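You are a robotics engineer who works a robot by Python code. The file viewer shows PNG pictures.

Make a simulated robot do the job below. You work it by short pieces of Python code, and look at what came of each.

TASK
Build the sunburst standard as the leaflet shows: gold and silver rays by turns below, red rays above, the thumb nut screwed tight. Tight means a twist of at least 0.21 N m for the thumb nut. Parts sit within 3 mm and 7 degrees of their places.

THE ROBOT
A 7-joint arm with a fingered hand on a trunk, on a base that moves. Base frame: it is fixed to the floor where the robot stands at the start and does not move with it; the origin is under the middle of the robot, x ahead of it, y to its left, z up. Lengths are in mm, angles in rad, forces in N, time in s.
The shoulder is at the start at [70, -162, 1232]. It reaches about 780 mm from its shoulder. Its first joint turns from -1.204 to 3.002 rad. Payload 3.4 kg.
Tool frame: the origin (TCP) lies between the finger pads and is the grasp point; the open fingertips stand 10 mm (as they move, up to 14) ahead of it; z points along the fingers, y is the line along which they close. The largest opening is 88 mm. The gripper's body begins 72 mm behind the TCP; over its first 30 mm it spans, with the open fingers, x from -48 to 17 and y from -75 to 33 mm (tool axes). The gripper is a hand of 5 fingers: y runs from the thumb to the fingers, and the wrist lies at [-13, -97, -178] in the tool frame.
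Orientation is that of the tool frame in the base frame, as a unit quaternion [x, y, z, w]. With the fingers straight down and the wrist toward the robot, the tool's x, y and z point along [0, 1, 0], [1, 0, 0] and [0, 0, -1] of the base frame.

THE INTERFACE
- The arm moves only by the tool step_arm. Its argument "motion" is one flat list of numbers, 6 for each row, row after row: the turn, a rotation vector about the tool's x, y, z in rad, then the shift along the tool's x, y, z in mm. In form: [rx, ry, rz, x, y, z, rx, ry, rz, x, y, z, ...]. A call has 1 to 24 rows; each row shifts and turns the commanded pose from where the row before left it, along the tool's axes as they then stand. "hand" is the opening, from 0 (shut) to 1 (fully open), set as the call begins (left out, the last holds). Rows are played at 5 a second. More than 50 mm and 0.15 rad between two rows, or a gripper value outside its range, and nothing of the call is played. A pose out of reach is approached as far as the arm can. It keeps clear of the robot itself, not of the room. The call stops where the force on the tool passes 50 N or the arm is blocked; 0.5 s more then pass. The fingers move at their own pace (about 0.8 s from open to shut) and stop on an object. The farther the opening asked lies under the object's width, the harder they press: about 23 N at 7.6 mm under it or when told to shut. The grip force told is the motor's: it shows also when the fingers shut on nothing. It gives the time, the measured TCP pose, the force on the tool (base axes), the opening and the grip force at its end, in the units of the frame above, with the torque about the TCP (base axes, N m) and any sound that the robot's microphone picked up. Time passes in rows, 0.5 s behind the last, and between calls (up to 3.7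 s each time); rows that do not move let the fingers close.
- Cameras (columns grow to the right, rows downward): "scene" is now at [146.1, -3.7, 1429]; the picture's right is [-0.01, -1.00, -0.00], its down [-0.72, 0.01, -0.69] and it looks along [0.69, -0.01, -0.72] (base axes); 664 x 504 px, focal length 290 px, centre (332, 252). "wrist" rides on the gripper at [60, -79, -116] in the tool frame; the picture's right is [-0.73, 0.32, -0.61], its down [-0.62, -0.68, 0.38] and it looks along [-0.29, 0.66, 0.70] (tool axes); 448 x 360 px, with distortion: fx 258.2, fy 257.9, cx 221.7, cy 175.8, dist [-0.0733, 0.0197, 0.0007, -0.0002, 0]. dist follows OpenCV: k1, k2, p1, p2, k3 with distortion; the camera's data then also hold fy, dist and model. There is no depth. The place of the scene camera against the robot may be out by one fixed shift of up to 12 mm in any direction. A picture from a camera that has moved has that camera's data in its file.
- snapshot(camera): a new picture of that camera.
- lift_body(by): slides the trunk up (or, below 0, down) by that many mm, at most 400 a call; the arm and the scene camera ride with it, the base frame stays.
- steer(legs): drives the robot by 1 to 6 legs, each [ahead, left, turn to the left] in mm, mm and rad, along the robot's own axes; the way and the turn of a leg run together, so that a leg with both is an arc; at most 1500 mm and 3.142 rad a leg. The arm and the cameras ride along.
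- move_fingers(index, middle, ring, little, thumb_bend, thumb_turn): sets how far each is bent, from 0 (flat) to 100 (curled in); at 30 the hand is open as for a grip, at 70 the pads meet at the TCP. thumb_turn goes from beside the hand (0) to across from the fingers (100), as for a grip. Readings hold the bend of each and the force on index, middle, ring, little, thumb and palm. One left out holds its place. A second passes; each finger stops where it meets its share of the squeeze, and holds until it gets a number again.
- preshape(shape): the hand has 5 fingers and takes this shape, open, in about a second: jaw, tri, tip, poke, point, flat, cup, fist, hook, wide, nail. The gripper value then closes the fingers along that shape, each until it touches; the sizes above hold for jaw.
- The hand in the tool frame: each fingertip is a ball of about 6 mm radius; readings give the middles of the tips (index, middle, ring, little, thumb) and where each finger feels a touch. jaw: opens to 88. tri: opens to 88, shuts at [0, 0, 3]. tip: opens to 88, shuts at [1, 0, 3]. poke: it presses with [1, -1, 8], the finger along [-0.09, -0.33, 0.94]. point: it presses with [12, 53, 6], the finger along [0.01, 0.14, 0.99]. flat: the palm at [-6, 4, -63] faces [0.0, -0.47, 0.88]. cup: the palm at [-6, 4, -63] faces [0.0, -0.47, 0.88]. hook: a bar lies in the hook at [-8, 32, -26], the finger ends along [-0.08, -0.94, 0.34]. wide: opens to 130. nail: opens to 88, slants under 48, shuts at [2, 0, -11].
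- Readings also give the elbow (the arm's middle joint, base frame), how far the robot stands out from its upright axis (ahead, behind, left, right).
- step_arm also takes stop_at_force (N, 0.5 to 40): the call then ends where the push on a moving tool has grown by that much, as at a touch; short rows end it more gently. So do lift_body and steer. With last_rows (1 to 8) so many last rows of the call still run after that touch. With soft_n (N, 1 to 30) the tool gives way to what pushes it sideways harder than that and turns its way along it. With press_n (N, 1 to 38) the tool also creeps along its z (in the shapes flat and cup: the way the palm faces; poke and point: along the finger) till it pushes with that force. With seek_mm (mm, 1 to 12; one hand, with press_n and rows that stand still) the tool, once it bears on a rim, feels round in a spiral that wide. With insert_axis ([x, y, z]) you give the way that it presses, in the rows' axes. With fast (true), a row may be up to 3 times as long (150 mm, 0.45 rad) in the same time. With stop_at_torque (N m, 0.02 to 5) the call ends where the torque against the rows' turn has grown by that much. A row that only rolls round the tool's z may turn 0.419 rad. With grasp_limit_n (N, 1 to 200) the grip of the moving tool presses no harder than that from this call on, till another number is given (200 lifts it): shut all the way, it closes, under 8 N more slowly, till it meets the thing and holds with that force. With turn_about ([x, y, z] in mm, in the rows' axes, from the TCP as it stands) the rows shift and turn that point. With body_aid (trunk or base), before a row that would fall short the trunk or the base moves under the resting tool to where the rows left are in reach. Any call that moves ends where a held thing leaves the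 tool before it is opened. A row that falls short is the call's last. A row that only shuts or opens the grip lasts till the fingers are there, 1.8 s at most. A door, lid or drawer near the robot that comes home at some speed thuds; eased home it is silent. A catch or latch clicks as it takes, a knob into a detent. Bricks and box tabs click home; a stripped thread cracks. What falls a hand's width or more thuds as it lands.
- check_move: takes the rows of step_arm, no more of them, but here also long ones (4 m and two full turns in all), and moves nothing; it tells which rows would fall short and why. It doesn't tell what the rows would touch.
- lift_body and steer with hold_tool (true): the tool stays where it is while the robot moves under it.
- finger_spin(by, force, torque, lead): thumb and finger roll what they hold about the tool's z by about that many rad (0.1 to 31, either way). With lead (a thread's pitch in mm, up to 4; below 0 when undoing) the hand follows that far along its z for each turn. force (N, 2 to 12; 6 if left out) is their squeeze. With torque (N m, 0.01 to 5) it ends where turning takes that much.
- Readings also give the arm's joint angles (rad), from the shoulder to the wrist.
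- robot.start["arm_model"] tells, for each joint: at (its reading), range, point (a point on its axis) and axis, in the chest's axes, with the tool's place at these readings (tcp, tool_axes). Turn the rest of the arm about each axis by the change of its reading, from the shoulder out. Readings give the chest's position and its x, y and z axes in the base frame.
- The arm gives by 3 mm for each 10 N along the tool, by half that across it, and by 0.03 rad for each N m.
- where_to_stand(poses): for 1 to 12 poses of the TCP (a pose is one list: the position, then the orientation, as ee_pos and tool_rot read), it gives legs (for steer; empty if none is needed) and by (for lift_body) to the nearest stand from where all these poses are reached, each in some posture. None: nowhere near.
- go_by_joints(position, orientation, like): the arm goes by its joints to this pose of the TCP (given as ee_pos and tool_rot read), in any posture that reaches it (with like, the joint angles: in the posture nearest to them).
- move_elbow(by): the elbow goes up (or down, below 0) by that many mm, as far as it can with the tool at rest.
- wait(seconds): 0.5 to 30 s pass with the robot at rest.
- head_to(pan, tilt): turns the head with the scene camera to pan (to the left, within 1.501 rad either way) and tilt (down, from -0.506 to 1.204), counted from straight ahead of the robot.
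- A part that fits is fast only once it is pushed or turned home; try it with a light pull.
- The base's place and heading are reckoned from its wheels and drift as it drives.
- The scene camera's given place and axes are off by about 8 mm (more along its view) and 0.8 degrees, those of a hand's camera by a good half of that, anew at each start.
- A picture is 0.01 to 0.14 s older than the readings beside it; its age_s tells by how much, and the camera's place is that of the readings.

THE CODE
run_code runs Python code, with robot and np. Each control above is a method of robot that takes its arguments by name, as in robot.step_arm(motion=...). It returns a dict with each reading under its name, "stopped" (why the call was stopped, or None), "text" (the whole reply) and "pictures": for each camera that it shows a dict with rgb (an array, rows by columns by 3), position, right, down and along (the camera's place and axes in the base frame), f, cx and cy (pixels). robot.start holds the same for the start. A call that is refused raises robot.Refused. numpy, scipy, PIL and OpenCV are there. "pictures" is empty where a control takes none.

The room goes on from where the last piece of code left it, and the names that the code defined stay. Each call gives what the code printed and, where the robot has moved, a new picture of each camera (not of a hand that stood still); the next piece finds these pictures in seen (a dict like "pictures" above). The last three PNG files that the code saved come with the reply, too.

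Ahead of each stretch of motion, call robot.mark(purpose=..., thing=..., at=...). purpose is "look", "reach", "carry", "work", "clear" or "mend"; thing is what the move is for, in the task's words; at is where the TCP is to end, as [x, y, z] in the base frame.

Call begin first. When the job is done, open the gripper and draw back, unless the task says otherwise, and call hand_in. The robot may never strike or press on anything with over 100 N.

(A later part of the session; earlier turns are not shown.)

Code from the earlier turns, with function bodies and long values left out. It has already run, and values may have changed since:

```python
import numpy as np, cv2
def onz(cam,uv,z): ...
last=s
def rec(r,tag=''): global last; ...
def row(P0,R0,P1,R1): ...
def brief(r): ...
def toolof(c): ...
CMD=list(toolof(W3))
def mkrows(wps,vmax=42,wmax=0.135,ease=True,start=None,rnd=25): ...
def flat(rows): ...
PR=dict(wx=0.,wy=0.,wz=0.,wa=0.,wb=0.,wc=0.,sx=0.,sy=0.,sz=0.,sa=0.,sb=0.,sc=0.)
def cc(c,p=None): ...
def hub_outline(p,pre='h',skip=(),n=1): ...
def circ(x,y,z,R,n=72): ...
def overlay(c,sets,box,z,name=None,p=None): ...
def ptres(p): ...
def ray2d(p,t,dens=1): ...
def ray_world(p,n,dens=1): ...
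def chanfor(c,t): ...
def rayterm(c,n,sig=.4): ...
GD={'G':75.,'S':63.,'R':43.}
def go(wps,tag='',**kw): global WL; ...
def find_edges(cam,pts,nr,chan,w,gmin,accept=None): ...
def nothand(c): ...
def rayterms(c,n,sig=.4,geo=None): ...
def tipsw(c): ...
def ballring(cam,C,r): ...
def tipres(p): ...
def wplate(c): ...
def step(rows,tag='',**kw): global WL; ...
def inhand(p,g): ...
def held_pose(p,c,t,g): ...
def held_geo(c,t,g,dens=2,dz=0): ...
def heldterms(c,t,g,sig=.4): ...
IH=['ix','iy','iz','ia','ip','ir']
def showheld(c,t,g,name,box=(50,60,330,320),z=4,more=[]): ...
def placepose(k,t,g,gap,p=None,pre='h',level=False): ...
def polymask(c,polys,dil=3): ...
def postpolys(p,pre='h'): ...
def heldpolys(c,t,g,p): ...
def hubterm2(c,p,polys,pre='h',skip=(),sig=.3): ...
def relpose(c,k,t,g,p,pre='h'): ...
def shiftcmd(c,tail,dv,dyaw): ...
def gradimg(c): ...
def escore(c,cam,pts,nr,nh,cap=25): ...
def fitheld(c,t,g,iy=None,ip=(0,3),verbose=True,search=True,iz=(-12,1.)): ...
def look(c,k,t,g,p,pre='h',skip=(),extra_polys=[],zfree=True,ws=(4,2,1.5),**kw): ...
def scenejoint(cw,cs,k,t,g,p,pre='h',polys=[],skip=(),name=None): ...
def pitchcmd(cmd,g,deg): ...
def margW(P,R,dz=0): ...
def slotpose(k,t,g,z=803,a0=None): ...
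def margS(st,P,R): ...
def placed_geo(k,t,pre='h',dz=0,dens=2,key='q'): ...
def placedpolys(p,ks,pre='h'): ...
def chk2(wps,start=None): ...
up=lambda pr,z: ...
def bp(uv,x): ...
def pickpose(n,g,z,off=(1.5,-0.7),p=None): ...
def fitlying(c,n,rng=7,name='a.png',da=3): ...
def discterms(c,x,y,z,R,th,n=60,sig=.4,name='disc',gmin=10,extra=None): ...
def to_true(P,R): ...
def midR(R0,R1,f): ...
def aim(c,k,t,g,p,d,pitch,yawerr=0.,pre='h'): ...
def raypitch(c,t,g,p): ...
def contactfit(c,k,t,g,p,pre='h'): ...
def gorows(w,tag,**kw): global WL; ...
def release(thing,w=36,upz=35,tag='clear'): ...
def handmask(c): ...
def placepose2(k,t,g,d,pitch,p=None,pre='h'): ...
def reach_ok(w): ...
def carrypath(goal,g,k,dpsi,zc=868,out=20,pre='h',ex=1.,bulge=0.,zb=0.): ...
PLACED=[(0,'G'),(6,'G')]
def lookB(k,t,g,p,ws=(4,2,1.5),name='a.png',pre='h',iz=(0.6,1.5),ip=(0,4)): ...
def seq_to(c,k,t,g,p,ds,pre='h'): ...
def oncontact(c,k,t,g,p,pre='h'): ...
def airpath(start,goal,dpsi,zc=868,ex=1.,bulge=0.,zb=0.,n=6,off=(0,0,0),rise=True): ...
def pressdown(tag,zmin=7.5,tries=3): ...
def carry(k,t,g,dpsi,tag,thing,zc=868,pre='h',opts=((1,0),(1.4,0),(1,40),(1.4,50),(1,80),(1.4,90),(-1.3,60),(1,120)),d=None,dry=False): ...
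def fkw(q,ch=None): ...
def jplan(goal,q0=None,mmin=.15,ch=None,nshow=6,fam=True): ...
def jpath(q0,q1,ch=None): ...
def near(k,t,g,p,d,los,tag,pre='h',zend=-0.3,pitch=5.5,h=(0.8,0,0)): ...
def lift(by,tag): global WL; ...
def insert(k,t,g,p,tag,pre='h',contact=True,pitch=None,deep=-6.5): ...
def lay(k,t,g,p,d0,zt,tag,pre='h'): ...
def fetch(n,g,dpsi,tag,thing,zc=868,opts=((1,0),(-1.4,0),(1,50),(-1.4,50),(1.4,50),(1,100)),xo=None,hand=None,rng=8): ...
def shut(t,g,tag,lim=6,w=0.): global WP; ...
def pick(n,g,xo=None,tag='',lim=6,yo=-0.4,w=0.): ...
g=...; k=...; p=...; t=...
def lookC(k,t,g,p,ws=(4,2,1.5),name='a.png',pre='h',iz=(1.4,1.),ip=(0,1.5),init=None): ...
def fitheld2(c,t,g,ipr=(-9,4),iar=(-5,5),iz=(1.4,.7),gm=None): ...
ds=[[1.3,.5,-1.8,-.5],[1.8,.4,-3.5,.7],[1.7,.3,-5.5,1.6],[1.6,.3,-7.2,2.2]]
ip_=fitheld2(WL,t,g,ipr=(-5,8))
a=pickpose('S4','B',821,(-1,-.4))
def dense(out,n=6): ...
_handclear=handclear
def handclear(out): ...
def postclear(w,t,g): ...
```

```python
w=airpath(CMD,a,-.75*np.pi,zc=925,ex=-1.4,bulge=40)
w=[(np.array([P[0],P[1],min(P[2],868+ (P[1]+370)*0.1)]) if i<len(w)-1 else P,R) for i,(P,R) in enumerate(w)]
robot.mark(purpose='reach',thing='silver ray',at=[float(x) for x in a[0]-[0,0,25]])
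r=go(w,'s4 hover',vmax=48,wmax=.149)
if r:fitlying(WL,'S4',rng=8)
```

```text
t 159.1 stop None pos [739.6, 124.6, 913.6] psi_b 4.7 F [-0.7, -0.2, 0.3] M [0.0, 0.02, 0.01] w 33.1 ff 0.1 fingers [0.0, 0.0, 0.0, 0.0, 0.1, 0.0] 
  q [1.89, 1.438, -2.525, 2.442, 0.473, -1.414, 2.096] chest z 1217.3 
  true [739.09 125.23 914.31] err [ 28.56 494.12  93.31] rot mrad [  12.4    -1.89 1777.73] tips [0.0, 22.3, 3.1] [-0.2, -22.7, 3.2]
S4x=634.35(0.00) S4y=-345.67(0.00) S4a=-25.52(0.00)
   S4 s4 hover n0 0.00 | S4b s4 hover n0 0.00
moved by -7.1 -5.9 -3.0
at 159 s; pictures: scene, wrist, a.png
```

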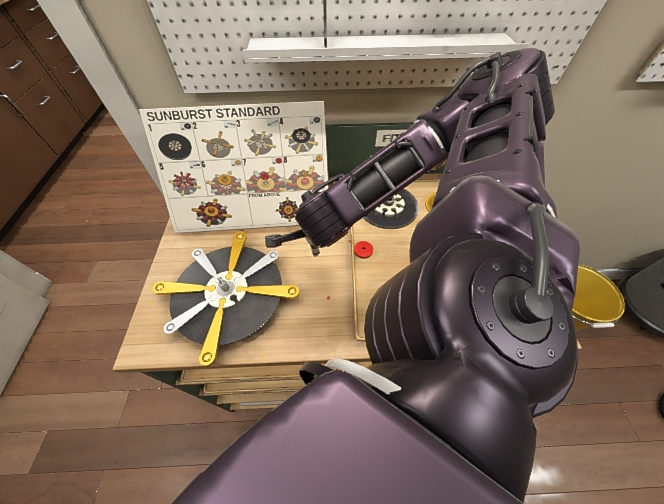

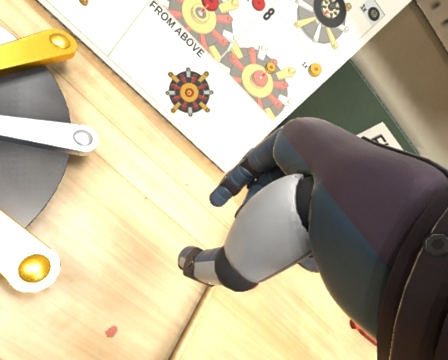

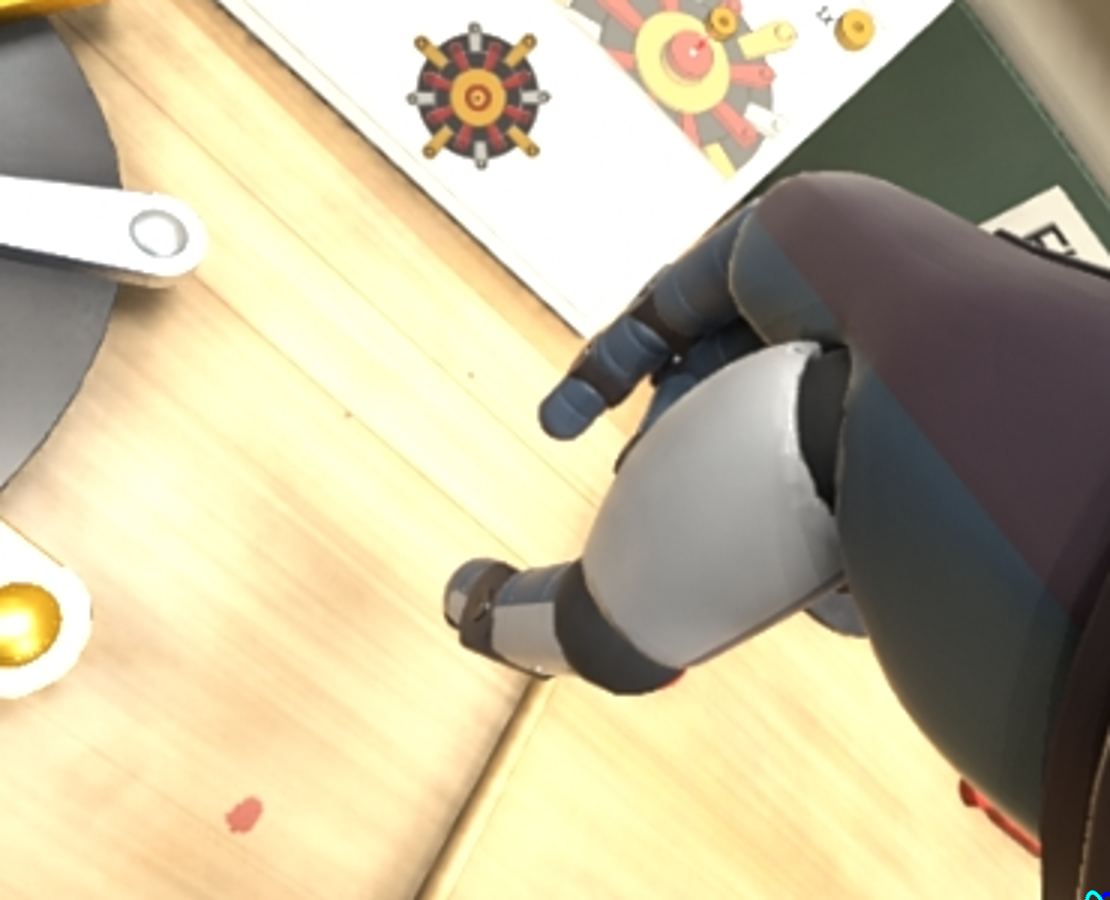

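```python
print(last['text'][:1500])
PR.update(S4x=641.4,S4y=-339.8,S4a=-22.5)
```

```text
time: 159.1
ee_pos: [739.6, 124.6, 913.6]
tool_rot: [0.769, 0.639, 0.0, -0.006]
contact_force: [-0.7, -0.2, 0.3]
moment: [0.0, 0.02, 0.01]
width: 33.1
finger_force: 0.1
shape: tip
bend: [55.0, 93.0, 95.0, 96.0, 54.0, 100.0]
finger forces: [0.0, 0.0, 0.0, 0.0, 0.1, 0.0]
fingertips: [[0.0, 22.3, 3.1], [-7.0, -3.1, -40.5], [-21.4, -6.9, -46.6], [-31.7, -7.5, -52.5], [-0.2, -22.7, 3.2]]
joint angles: [1.89, 1.438, -2.525, 2.442, 0.473, -1.414, 2.096]
elbow: [653.2, -103.5, 1215.3]
out of reach, approached as far as the arm can: row 9 (row 9: joint 3, 6 at its end (1 is at the shoulder); short by 45.0 mm and 0.122 rad)
joints allow a turn about the tool's z of: [0.0, -1.222]
trunk travel left (down, up): [-702.0, 238.0]
robot x, y, heading: [272.5, 194.6, 0.631]
stands out: [372.0, 261.0, 261.0, 536.0]
chest position: [272.8, 191.7, 1217.3]
chest axes: [[0.8049, 0.5935, -0.0006], [-0.5935, 0.8049, 0.0019], [0.0016, -0.0012, 1.0]]
head pan, tilt: [-0.948, 0.951]
at 159 s; pictures: none, as the robot has not moved
```

```python
def _go(wps,tag='',hand=None,check=True,vmax=42,wmax=0.135,ease=True,rnd=25,pad=0,**kw):
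    rows,out=mkrows(wps,vmax,wmax,ease,rnd=rnd)
    if check:
        t=robot.check_move(motion=flat(rows[:24]))['text']
        if t.startswith('every row') and len(rows)>24:
            idx=np.unique(np.linspace(0,len(out)-1,25).round().astype(int))
            t=robot.check_move(motion=flat([row(*out[a],*out[b]) for a,b in zip(idx[:-1],idx[1:])]))['text']
        if not t.startswith('every row'):print('NOT MOVED',t);return None
    rows=rows+[[0]*6]*pad;out=out+[out[-1]]*pad
    for i in range(0,len(rows),24):
        a=dict(kw)
        if hand is not None and i==0:a['hand']=float(hand)
        r=rec(robot.step_arm(motion=flat(rows[i:i+24]),**a),tag)
        if 'out of reach' in r['text'] and not r['stopped']:r['stopped']=[l for l in r['text'].split('\n') if 'out of reach' in l][0]
        if r['stopped']:
            print('STOPPED',r['stopped']);break
    CMD[:]=out[-1];brief(r);return r
def reach2(w,**kw):
    rows,out=mkrows(w,48,.149);t=robot.check_move(motion=flat(rows[:24]))['text'].split('\n')[0]
    return len(rows),t
CMD[:]=toolof(WL);a=pickpose('S4','B',821,(-1,-.4))
for ex,bu in ((1,0),(1,40),(1,80),(1.4,40),(1.4,80),(-1.4,40),(-1.4,80),(-1.4,0)):
    w=airpath(CMD,a,-.55*np.pi,zc=860,ex=ex,bulge=bu);print(ex,bu,reach2(w+[up(a,-25)]))
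```

```text
1 0 (15, 'would fall short: row 1, 2 (row 1: joint 3, 6 at its end (1 is at the shoulder); short by 9.0 mm and 0.035 rad; another posture of the arm reaches the last pose; with body_aid the robot looks for a place from which the rows are in reach)')
1 40 (15, 'would fall short: row 2 (row 2: joint 3, 6 at its end (1 is at the shoulder); short by 29.0 mm and 0.105 rad; another posture of the arm reaches the last pose; with body_aid the robot looks for a place from which the rows are in reach)')
1 80 (15, 'every row is in reach')
1.4 40 (15, 'would fall short: row 1, 2, 3, 4 (row 1: joint 3, 6 at its end (1 is at the shoulder); short by 5.0 mm and 0.035 rad; another posture of the arm reaches the last pose; with body_aid the robot looks for a place from which the rows are in reach)')
1.4 80 (15, 'would fall short: row 2 (row 2: joint 3, 6 at its end (1 is at the shoulder); short by 18.0 mm and 0.105 rad; another posture of the arm reaches the last pose; with body_aid the robot looks for a place from which the rows are in reach)')
-1.4 40 (16, 'every row is in reach')
-1.4 80 (16, 'every row is in reach')
-1.4 0 (15, 'would fall short: row 2 (row 2: joint 3, 6 at its end (1 is at the shoulder); short by 42.0 mm and 0.105 rad; another posture of the arm reaches the last pose; with body_aid the robot looks for a place from which the rows are in reach)')
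at 159 s; pictures: scene, wrist
```

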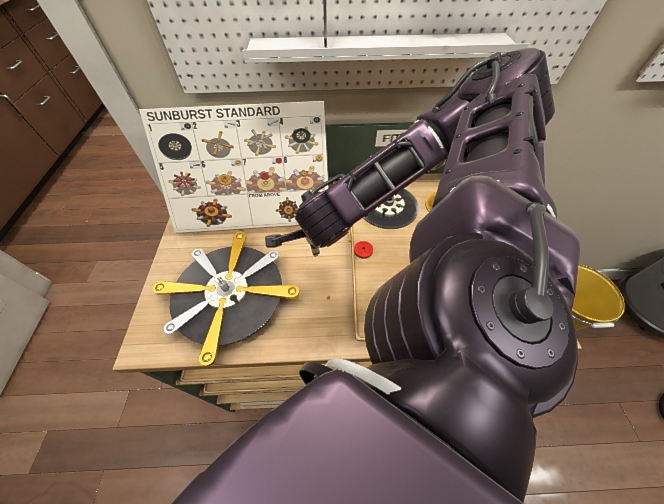

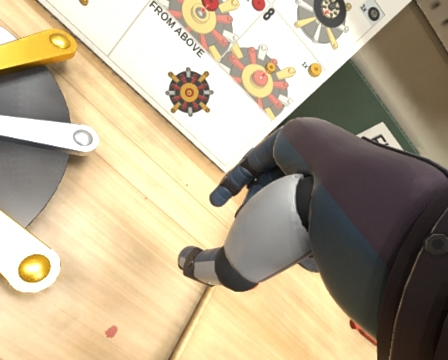

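```python
w=airpath(CMD,a,-.55*np.pi,zc=860,ex=-1.4,bulge=80)
robot.mark(purpose='reach',thing='silver ray',at=[float(x) for x in a[0]-[0,0,25]])
r=go(w,'s4 hover',vmax=48,wmax=.149)
if r and not r['stopped']:fitlying(WL,'S4',rng=8)
```

```text
t 162.9 stop None pos [708.8, -373.3, 819.1] psi_b -97.2 F [0.6, 0.6, 0.6] M [0.0, -0.02, 0.0] w 33.1 ff 0.0 fingers [0.0, 0.0, 0.1, 0.0, 0.0, 0.0] 
  q [1.091, 1.56, -2.576, 0.913, 1.915, -0.67, 2.037] chest z 1216.9 
  true [ 709.17 -370.36  819.75] err [-1.37 -1.49 -1.25] rot mrad [-1.41  0.13  1.4 ] tips [0.0, 22.3, 3.1] [-0.2, -22.7, 3.2]
S4x=639.82(0.09) S4y=-339.27(0.10) S4a=-22.01(0.07)
   S4 s4 hover n67 0.48 | S4b s4 hover n26 0.58
moved by -1.6 0.5 0.5
at 163 s; pictures: scene, wrist, a.png
```

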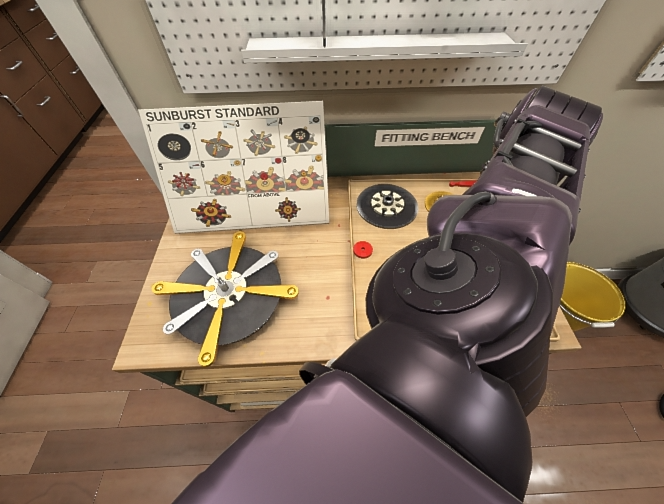

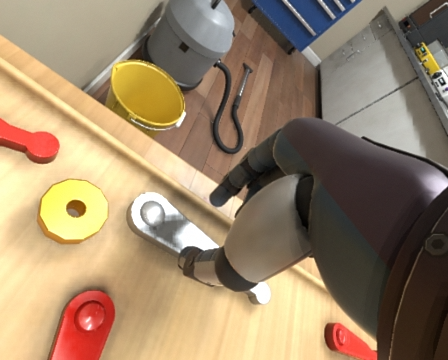

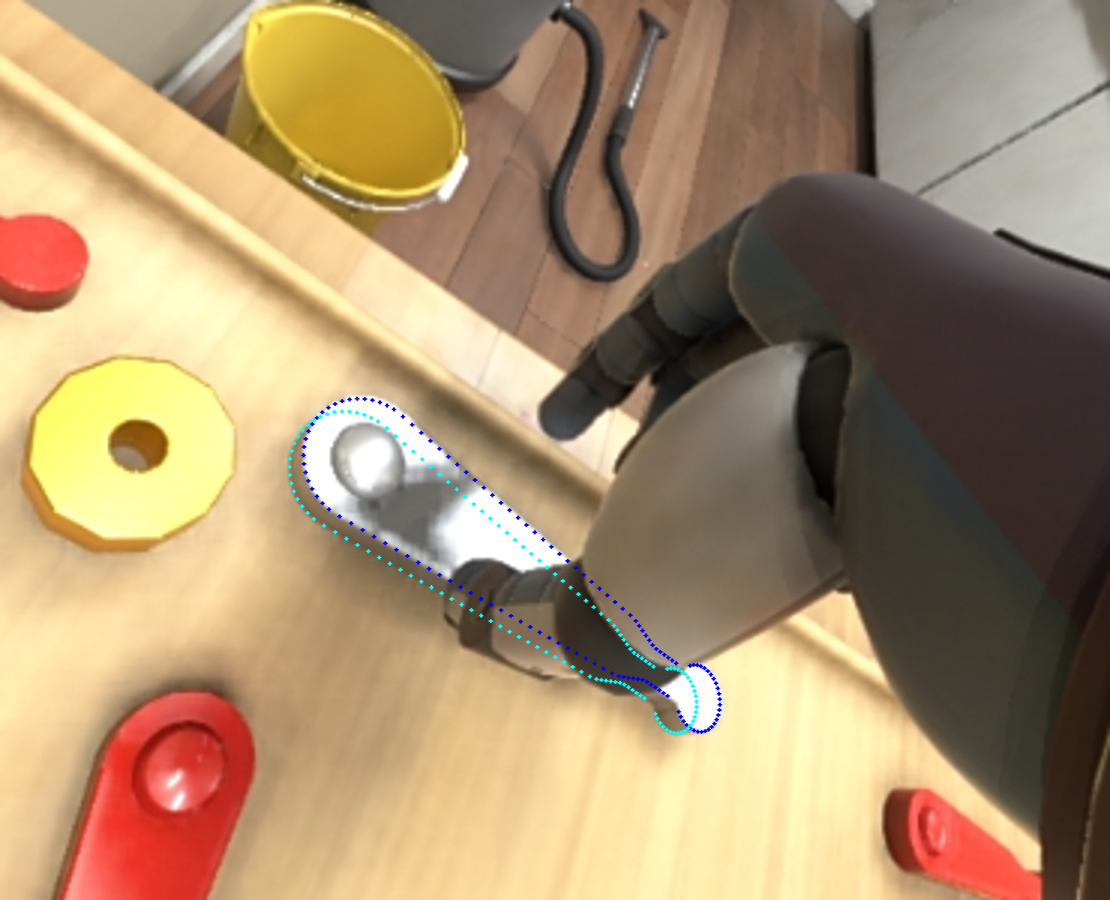

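```python
WN=WL;cam=cc(WL);Pp,Rp=pickpose('S4','B',796.7,(-1,-.4))
for uv in [(30+300/3,60+315/3),(30+440/3,60+408/3),(30+590/3,60+512/3)]:
    print([ (Rp.T@(onz(cam,uv,z)-Pp)).round(1) for z in (786,794)])
f=Pp+Rp@np.array([0,22.3,0]);sets=[(circ(f[0],f[1],786,7,20)[0],(255,0,0)),(circ(f[0],f[1],796,9,20)[0],(0,255,0))]
overlay(WL,sets,(90,120,290,280),5,'a.png')
```

```text
[array([54.3, 22.3, 10.7]), array([54.3, 17.2,  2.7])]
[array([15.8, 25.9, 10.7]), array([17.8, 20.5,  2.7])]
[array([-32.7,  28.9,  10.7]), array([-28.1,  23.4,   2.7])]
at 163 s; pictures: a.png
```

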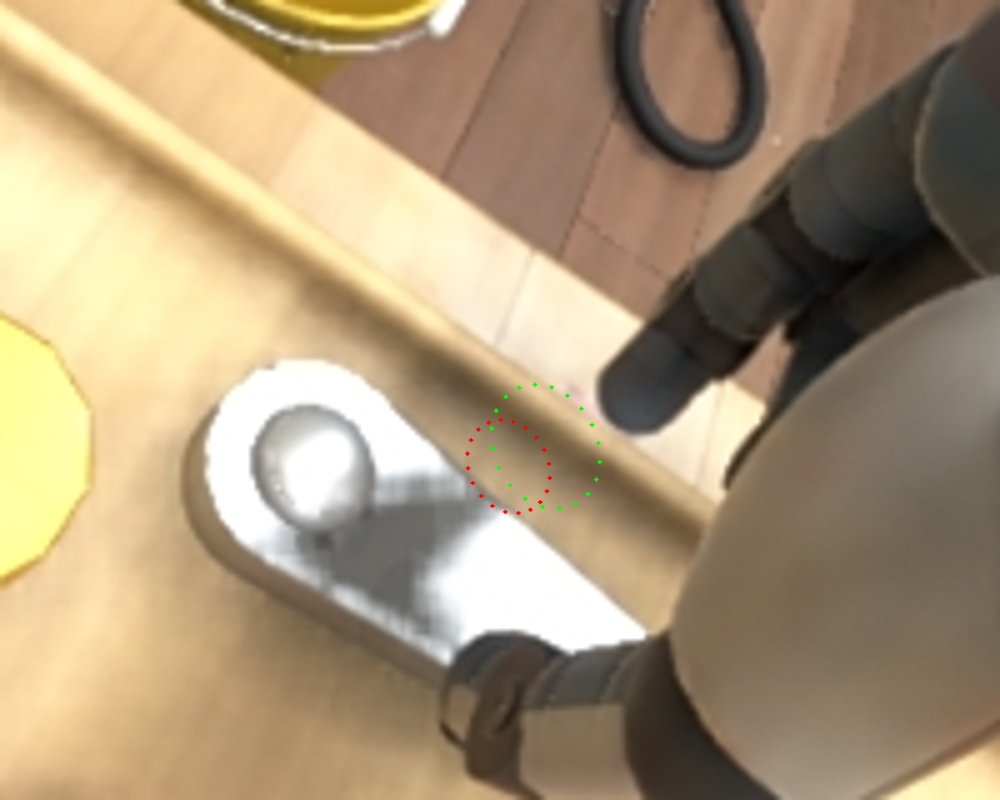

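```python
P,R=pickpose('S4','B',797.2,(-1,.6));c=to_true(P,R)
r=gorows([(CMD[0]+(c[0]-CMD[0])*np.array([fx,fx,fz]),midR(CMD[1],c[1],fx)) for fx,fz in ((.55,.25),(1,.55),(1,.8),(1,.93),(1,1))],'s4 down',hand=26.5/88)
print(r.get('touch'))
Pt,Rt=toolof(WL);print(Rt.T@(P-Pt))
overlay(WL,[(ray_world(PR,'S4',2)[0],(0,0,255))],(100,130,320,320),5,'a.png')
```

```text
t 164.4 stop None pos [708.1, -369.2, 796.2] psi_b -97.3 F [-1.1, -0.2, 3.7] M [-0.08, 0.02, -0.02] w 27.5 ff 0.1 fingers [3.2, 0.0, 0.1, 0.0, 0.0, 0.0] 
  q [0.855, 1.459, -2.505, 0.84, 2.129, -0.602, 1.972] chest z 1215.5 
  true [ 711.68 -367.62  795.83] tips [-0.2, 18.9, 3.5] [0.1, -20.3, 2.0]
  err [ 0.73 -2.29 -2.62]
[[2.8, 21.2, 9.9], None, None, None, None]
[-2.24  0.07 -1.37]
at 164 s; pictures: scene, wrist, a.png
```

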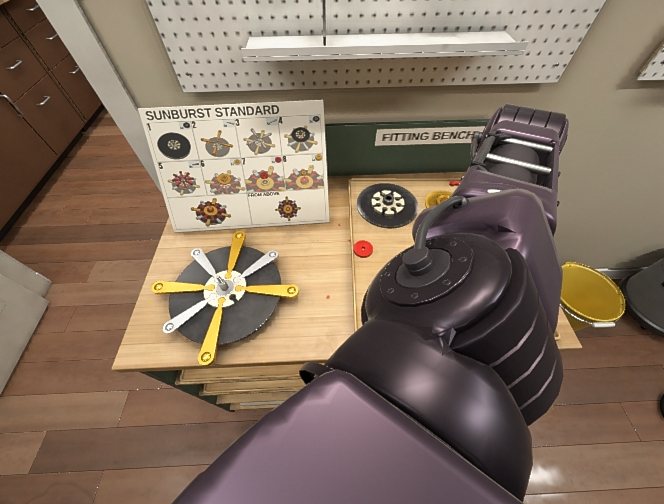

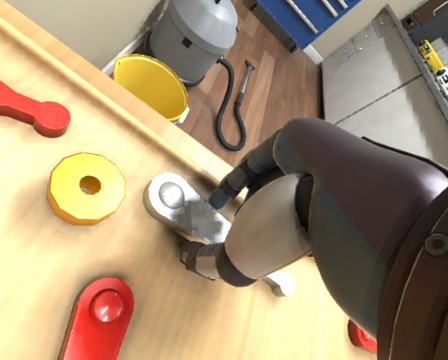

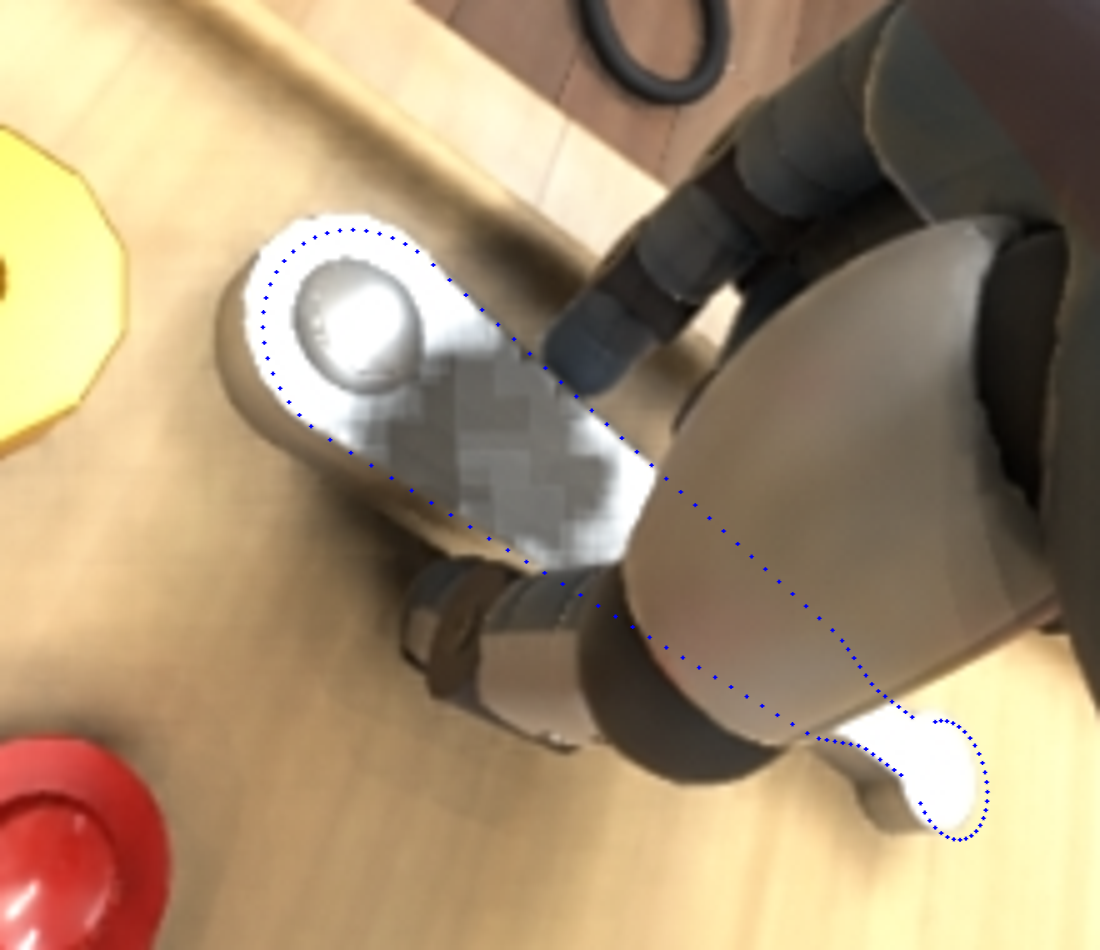

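```python
r=shut('S','B','s4')
IH0={k:PR[k] for k in IH}
def carryw(k,t,g,dpsi,zc,ex,bu,pre='h',d=None,pitch=3.,zb=0.):
    d=d or ((5,2,11) if g=='B' else (2,-4,8))
    goal=placepose2(k,t,g,d,pitch,pre=pre);a=np.radians(PR[pre+'a']+45*k)
    w=[(CMD[0]+[0,0,10],CMD[1])]+airpath((CMD[0]+[0,0,10],CMD[1]),goal,dpsi,zc=zc,ex=ex,bulge=bu,off=(10*np.cos(a),10*np.sin(a),0),zb=zb)
    w[1]=(np.array([w[1][0][0],w[1][0][1],min(w[1][0][2],CMD[0][2]+42)]),w[1][1]);return w
PR.update(hx=751,hy=333,hz=816,ha=-18.9)
for zc in (868,905):
  for ex,bu in ((1,0),(1,50),(1.4,50),(1,100),(1.4,100),(1.7,90),(-1.3,60)):
    w=carryw(5,'S','B',1.25*np.pi,zc,ex,bu);print(zc,ex,bu,postclear(w,'S','B'),reach_ok(w)[:140])
```

```text
t 166.1 stop None pos [709.9, -369.8, 795.1] psi_b -97.2 F [1.2, -0.6, 1.7] M [-0.07, 0.0, 0.03] w 18.4 ff 6.3 fingers [7.3, 0.0, 0.0, 0.0, 5.1, 0.0] 
  q [0.862, 1.461, -2.505, 0.843, 2.115, -0.606, 1.981] chest z 1215.5 
  true [ 711.22 -366.4   796.11] tips [0.4, 14.4, 3.1] [-0.1, -15.9, 2.1]
[[1.3, 13.2, 6.3], None, None, None, [1.1, -10.8, 2.5]] [61.0, 99.0, 99.0, 100.0, 61.0, 100.0]
ix=-0.44(0.10) iy=-0.63(0.25) iz=1.15(0.40) ia=0.55(0.17) ip=-0.81(0.26) ir=0.07(0.47)
   top s4 shut n65 0.26 | bot s4 shut n20 0.45
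868 1 0 (32, 36) every row is in reach
868 1 50 (32, 36) every row is in reach
868 1.4 50 (32, 36) every row is in reach
868 1 100 (32, 36) every row is in reach
868 1.4 100 (32, 36) would fall short: row 23, 24 (row 23: joint 1, 2 at its end (1 is at the shoulder); short by 16.0 mm and 0.087 rad; another posture of the a
868 1.7 90 (32, 36) would fall short: row 23, 24 (row 23: joint 1, 2 at its end (1 is at the shoulder); short by 17.0 mm and 0.087 rad; another posture of the a
868 -1.3 60 (32, 36) every row is in reach
905 1 0 (33, 36) every row is in reach
905 1 50 (33, 36) every row is in reach
905 1.4 50 (33, 36) would fall short: row 23, 24 (row 23: joint 1 at its end (1 is at the shoulder); short by 19.0 mm and 0.07 rad; another posture of the arm r
905 1 100 (33, 36) every row is in reach
905 1.4 100 (33, 36) would fall short: row 23, 24 (row 23: joint 1, 2 at its end (1 is at the shoulder); short by 3.0 mm and 0.017 rad; another posture of the ar
905 1.7 90 (33, 36) would fall short: row 23, 24 (row 23: joint 1 at its end (1 is at the shoulder); short by 19.0 mm and 0.07 rad; another posture of the arm r
905 -1.3 60 (33, 36) every row is in reach
at 166 s; pictures: scene, wrist, a.png
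```

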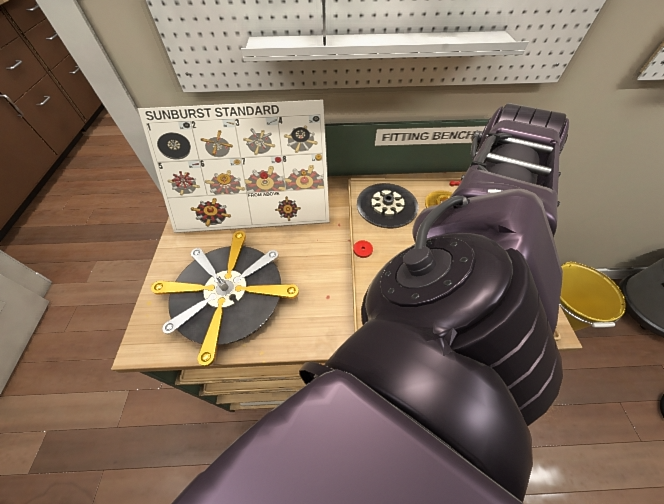

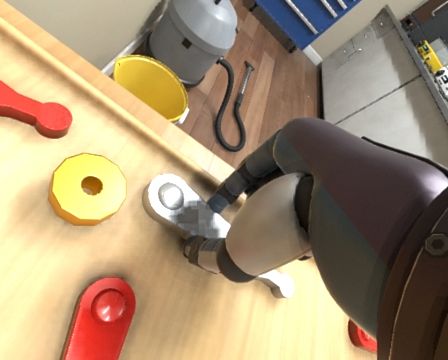

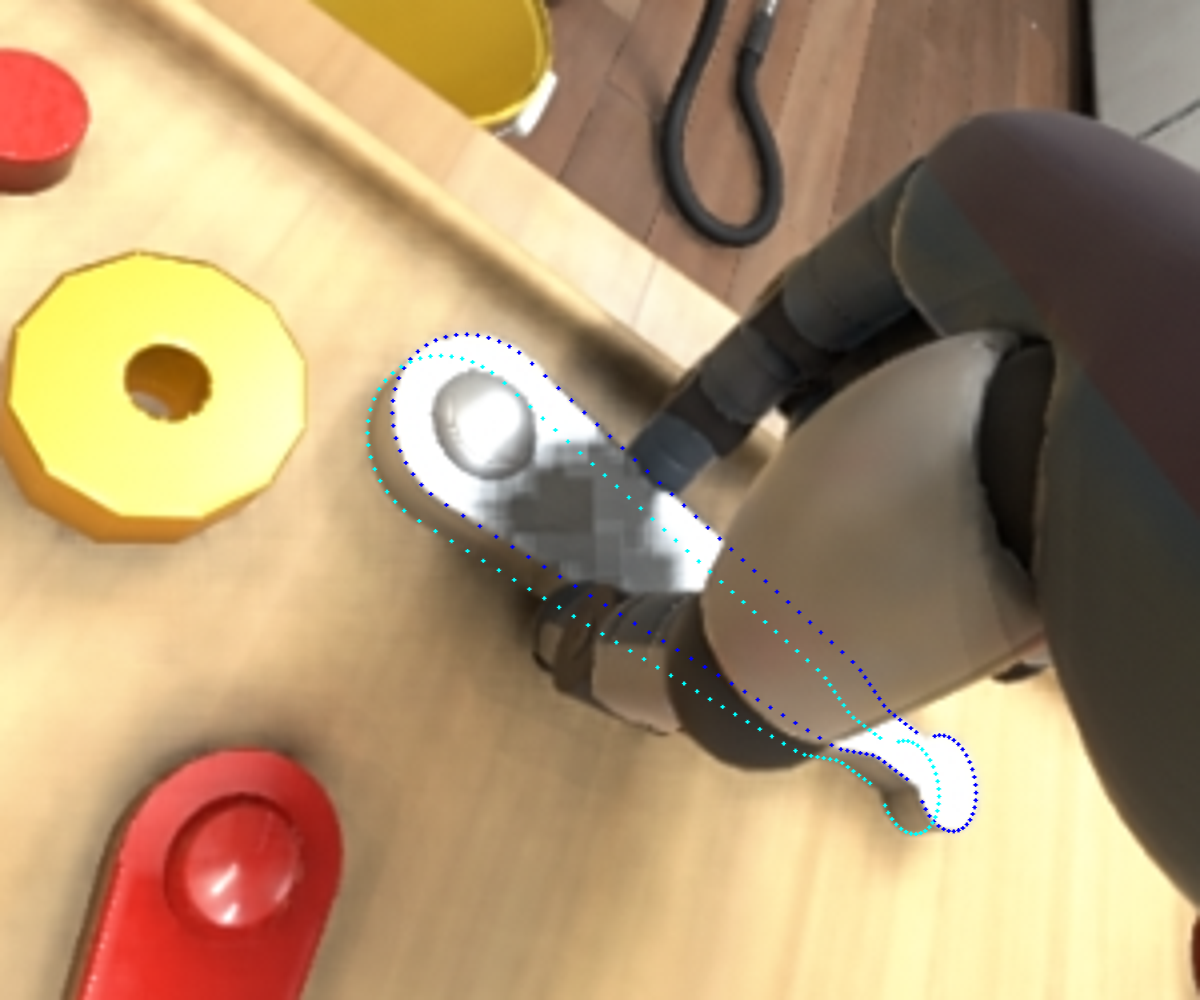

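```python
k,t,g=5,'S','B'
w=carryw(k,t,g,1.25*np.pi,868,1,50,d=(5,2,13),pitch=2.)
robot.mark(purpose='carry',thing='silver ray',at=[float(x) for x in w[-1][0]-[0,0,20]])
r=go(w,'s4 over',vmax=48,wmax=.149,rnd=20)
if r and not r['stopped']:
    p=dict(PR);ip_=fitheld2(WL,t,g);d,ye,los,M,tail=lookC(k,t,g,p,ws=(8,5,3,1.5),ip=(ip_,2.5))
```

```text
t 173.0 stop None pos [648.5, 281.1, 845.9] psi_b 131.0 F [0.3, 1.0, 0.3] M [0.01, 0.02, -0.01] w 18.3 ff 5.7 fingers [5.0, 0.0, 0.0, 0.0, 5.0, 0.0] 
  q [0.785, 1.136, -1.337, 2.016, 1.501, -0.737, -0.709] chest z 1216.0 
  true [651.06 280.9  845.45] err [-1.7  -2.48  4.51] rot mrad [9.06 1.92 1.81] tips [0.4, 14.4, 3.1] [-0.1, -15.9, 2.1]
[(17.5, 0.0, -6.0, -1.2), (17.3, 0.0, -6.0, -0.4), (17.3, 0.5, -6.8, -1.2), (17.3, -0.5, -6.0, -0.4), (17.2, -1.0, -5.2, -0.4), (17.1, -0.5, -6.0, -1.2)]
ix=-0.70(0.12) iy=-0.81(0.24) iz=1.37(0.40) ia=0.23(0.15) ip=-6.35(0.22) ir=1.38(0.48)
   top s4 over n58 0.30 | bot s4 over n24 0.37
hx=753.13(0.22) hy=331.90(0.29) ha=-18.75(0.24) hz=817.50(0.31)
   hub s4 over n47 0.23
tail-key [10.14  1.92  8.87] yaw -0.31 los [-0.9  -0.56 -1.  ] hits at [ 2.18 -3.03  0.  ]
pitch 7.4
at 173 s; pictures: scene, wrist, a.png
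```

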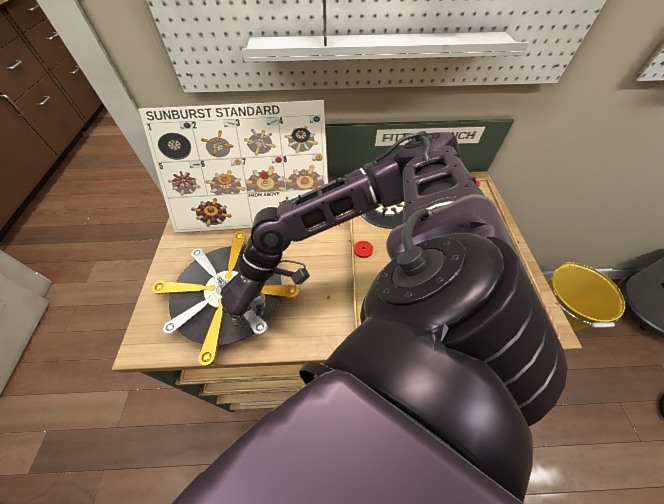

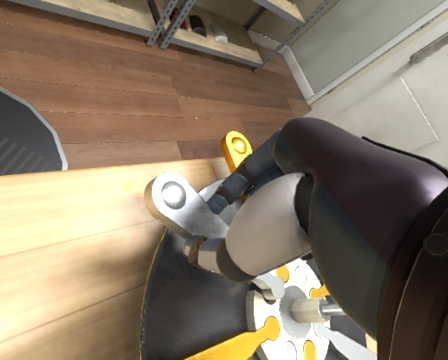

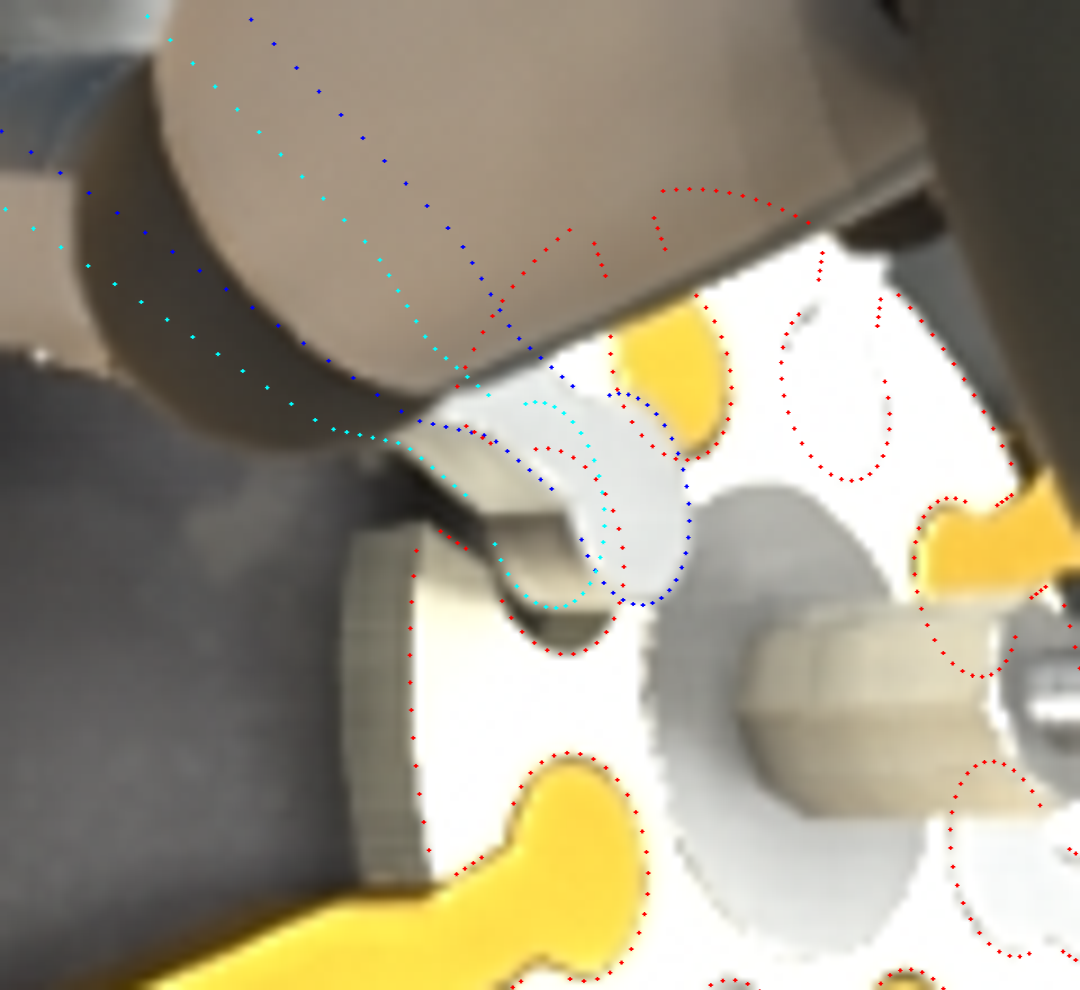

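```python
r=near(k,t,g,p,d,los,'s4',h=(0.4,0,0))
ip_=fitheld2(WL,t,g)
d,ye,los,M,tail=lookC(k,t,g,p,ip=(ip_,2.5))
```

```text
t 174.0 stop None pos [655.7, 288.0, 832.7] psi_b 131.2 F [0.8, -0.7, 0.3] M [-0.01, -0.03, 0.04] w 17.5 ff 5.9 fingers [5.2, 0.0, 0.0, 0.1, 5.2, 0.1] 
  q [0.773, 1.107, -1.34, 1.974, 1.468, -0.714, -0.728] chest z 1216.0 
  true [657.83 289.23 832.86] tips [0.1, 15.0, 3.9] [2.2, -15.3, 1.7]
  err [-2.62  0.18  3.54]
[(16.2, -2.5, -6.8, 0.1), (15.7, -3.0, -6.8, 0.1), (15.6, -3.0, -6.0, 0.1), (15.6, -3.5, -6.0, 0.1), (15.4, -2.0, -7.5, 0.1), (15.3, -2.0, -6.8, 0.1)]
ix=-0.10(0.12) iy=-0.38(0.26) iz=1.66(0.41) ia=-2.88(0.17) ip=-6.19(0.24) ir=0.77(0.51)
   top s4 near n58 0.30 | bot s4 near n22 0.53
hx=752.35(0.27) hy=334.09(0.28) ha=-18.49(0.25) hz=816.59(0.36)
   hub s4 near n30 0.25
tail-key [ 0.72  2.81 -0.35] yaw -3.45 los [-0.95 -0.54 -1.  ] hits at [1.05 3.   0.  ]
pitch 5.3
at 174 s; pictures: scene, wrist, a.png
```

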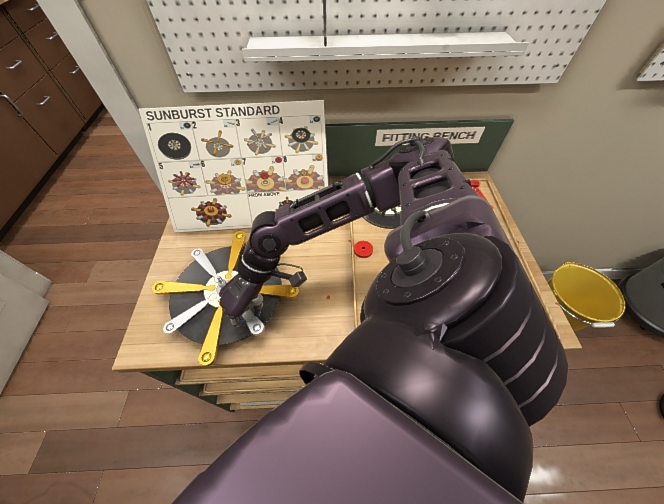

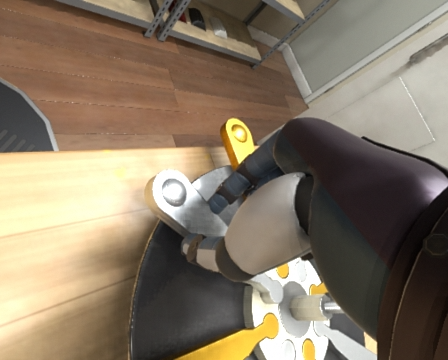

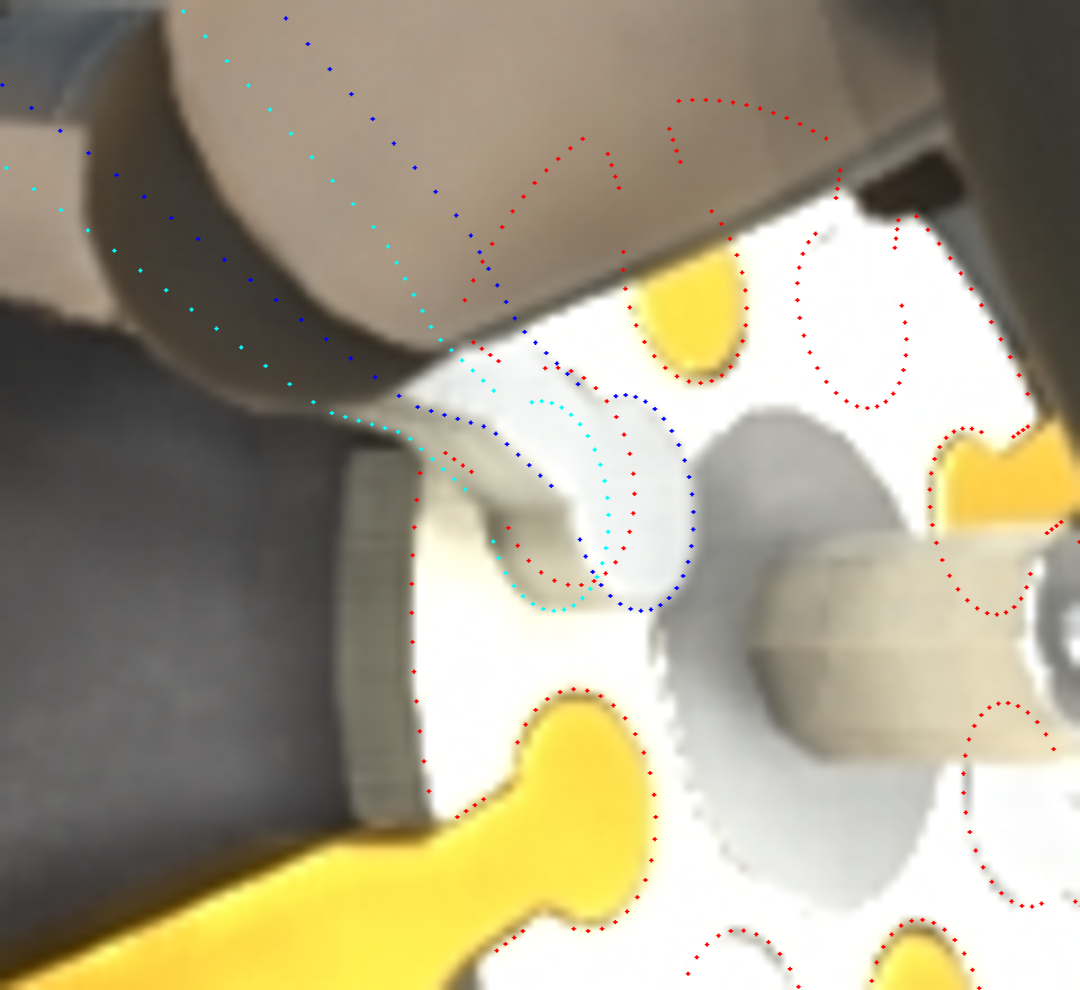

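```python
r=insert(k,t,g,p,'s4')
ip_=fitheld2(WL,t,g,ipr=(-9,5))
d,ye,los,M,tail=lookC(k,t,g,p,ip=(ip_,2.5))
```

```text
on contact [1.49 3.25 0.46]
t 175.7 stop None pos [658.8, 286.1, 823.6] psi_b 134.8 F [0.2, 0.1, 0.4] M [-0.01, -0.01, -0.04] w 17.4 ff 5.8 fingers [5.3, 0.0, 0.0, 0.0, 5.3, 0.0] 
  q [0.754, 1.101, -1.344, 1.946, 1.491, -0.695, -0.846] chest z 1216.0 
  true [659.87 285.05 824.4 ] tips [0.1, 15.0, 3.9] [0.0, -14.5, 1.9]
  err [-1.78 -3.25  4.94]
[(17.6, -1.0, -0.8, -0.1), (17.3, -2.0, 0.0, -0.1), (17.3, -0.5, -1.5, -0.9), (17.2, -0.5, -0.8, -0.9), (17.2, 0.0, -1.5, -0.9), (17.2, -0.5, -1.5, -0.1)]
ix=-0.53(0.10) iy=-0.22(0.25) iz=1.70(0.39) ia=-0.71(0.18) ip=-0.80(0.26) ir=0.39(0.47)
   top s4 in n64 0.27 | bot s4 in n24 0.64
hx=750.40(120.08) hy=328.89(167.88) ha=-11.34(2131.76) hz=820.88(137.24)
   hub s4 in n9 0.13
tail-key [-5.95 -7.23 -3.2 ] yaw -4.83 los [-1.14 -0.56 -1.  ] hits at [-2.29 -5.43  0.  ]
pitch -2.4
at 176 s; pictures: scene, wrist, a.png
```

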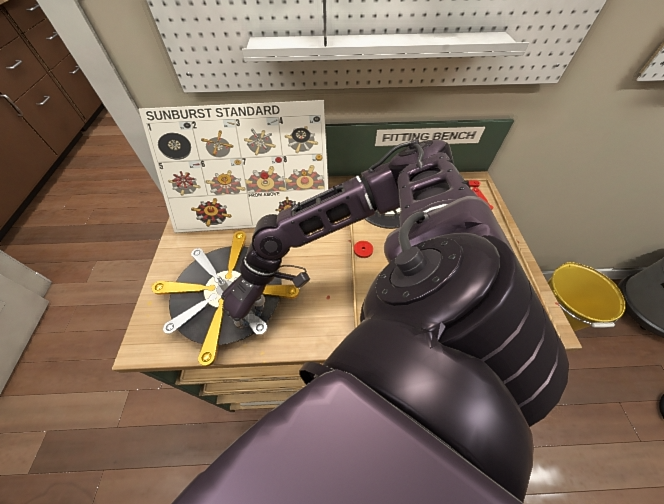

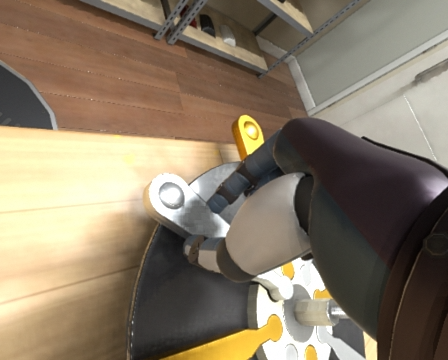

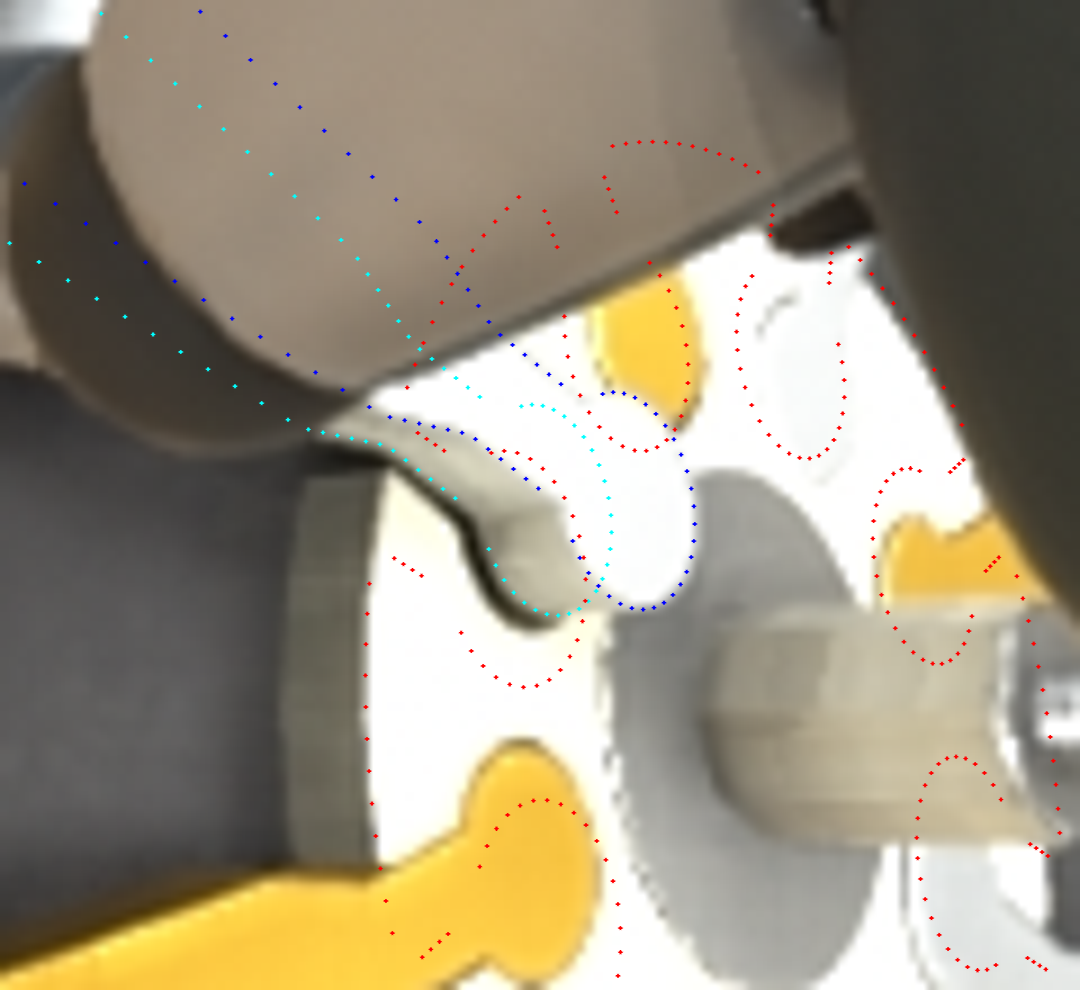

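```python
def hubsearch(c,p,pre='h',rng=6,pol=None):
    cam=cc(c);m=polymask(c,pol)|handmask(c) if pol is not None else handmask(c);H,W=m.shape
    nh=lambda e:~m[np.clip(e[:,1].round().astype(int),0,H-1),np.clip(e[:,0].round().astype(int),0,W-1)]
    pts,nr=hub_outline(p,pre,n=2);best=(-1,None)
    for dx in np.arange(-rng,rng+.1,.7):
        for dy in np.arange(-rng,rng+.1,.7):
            s=escore(c,cam,pts+[dx,dy,0],nr,nh)
            if s>best[0]:best=(s,dx,dy)
    p[pre+'x']+=best[1];p[pre+'y']+=best[2];print('hub search',np.round(best,1))
p.update(hx=752.3,hy=333,hz=817,ha=-18.8);hubsearch(WL,p,pol=postpolys(p)+heldpolys(WL,t,g,PR))
d,ye,los,M,tail=lookC(k,t,g,p,ws=(2,1.5),ip=(ip_,2.5))
```

```text
hub search [16.9  0.3 -0.4]
ix=-0.53(0.10) iy=-0.23(0.25) iz=1.69(0.39) ia=-0.71(0.18) ip=-0.81(0.26) ir=0.40(0.47)
   top s4 in n64 0.26 | bot s4 in n24 0.64
hx=754.71(133.64) hy=334.37(192.25) ha=-16.84(24093.01) hz=814.49(156.02)
   hub s4 in n13 0.16
tail-key [ 1.01 -1.99  3.19] yaw 0.68 los [-1.09 -0.67 -1.  ] hits at [-2.45 -4.12  0.  ]
pitch -2.4
at 176 s; pictures: a.png
```

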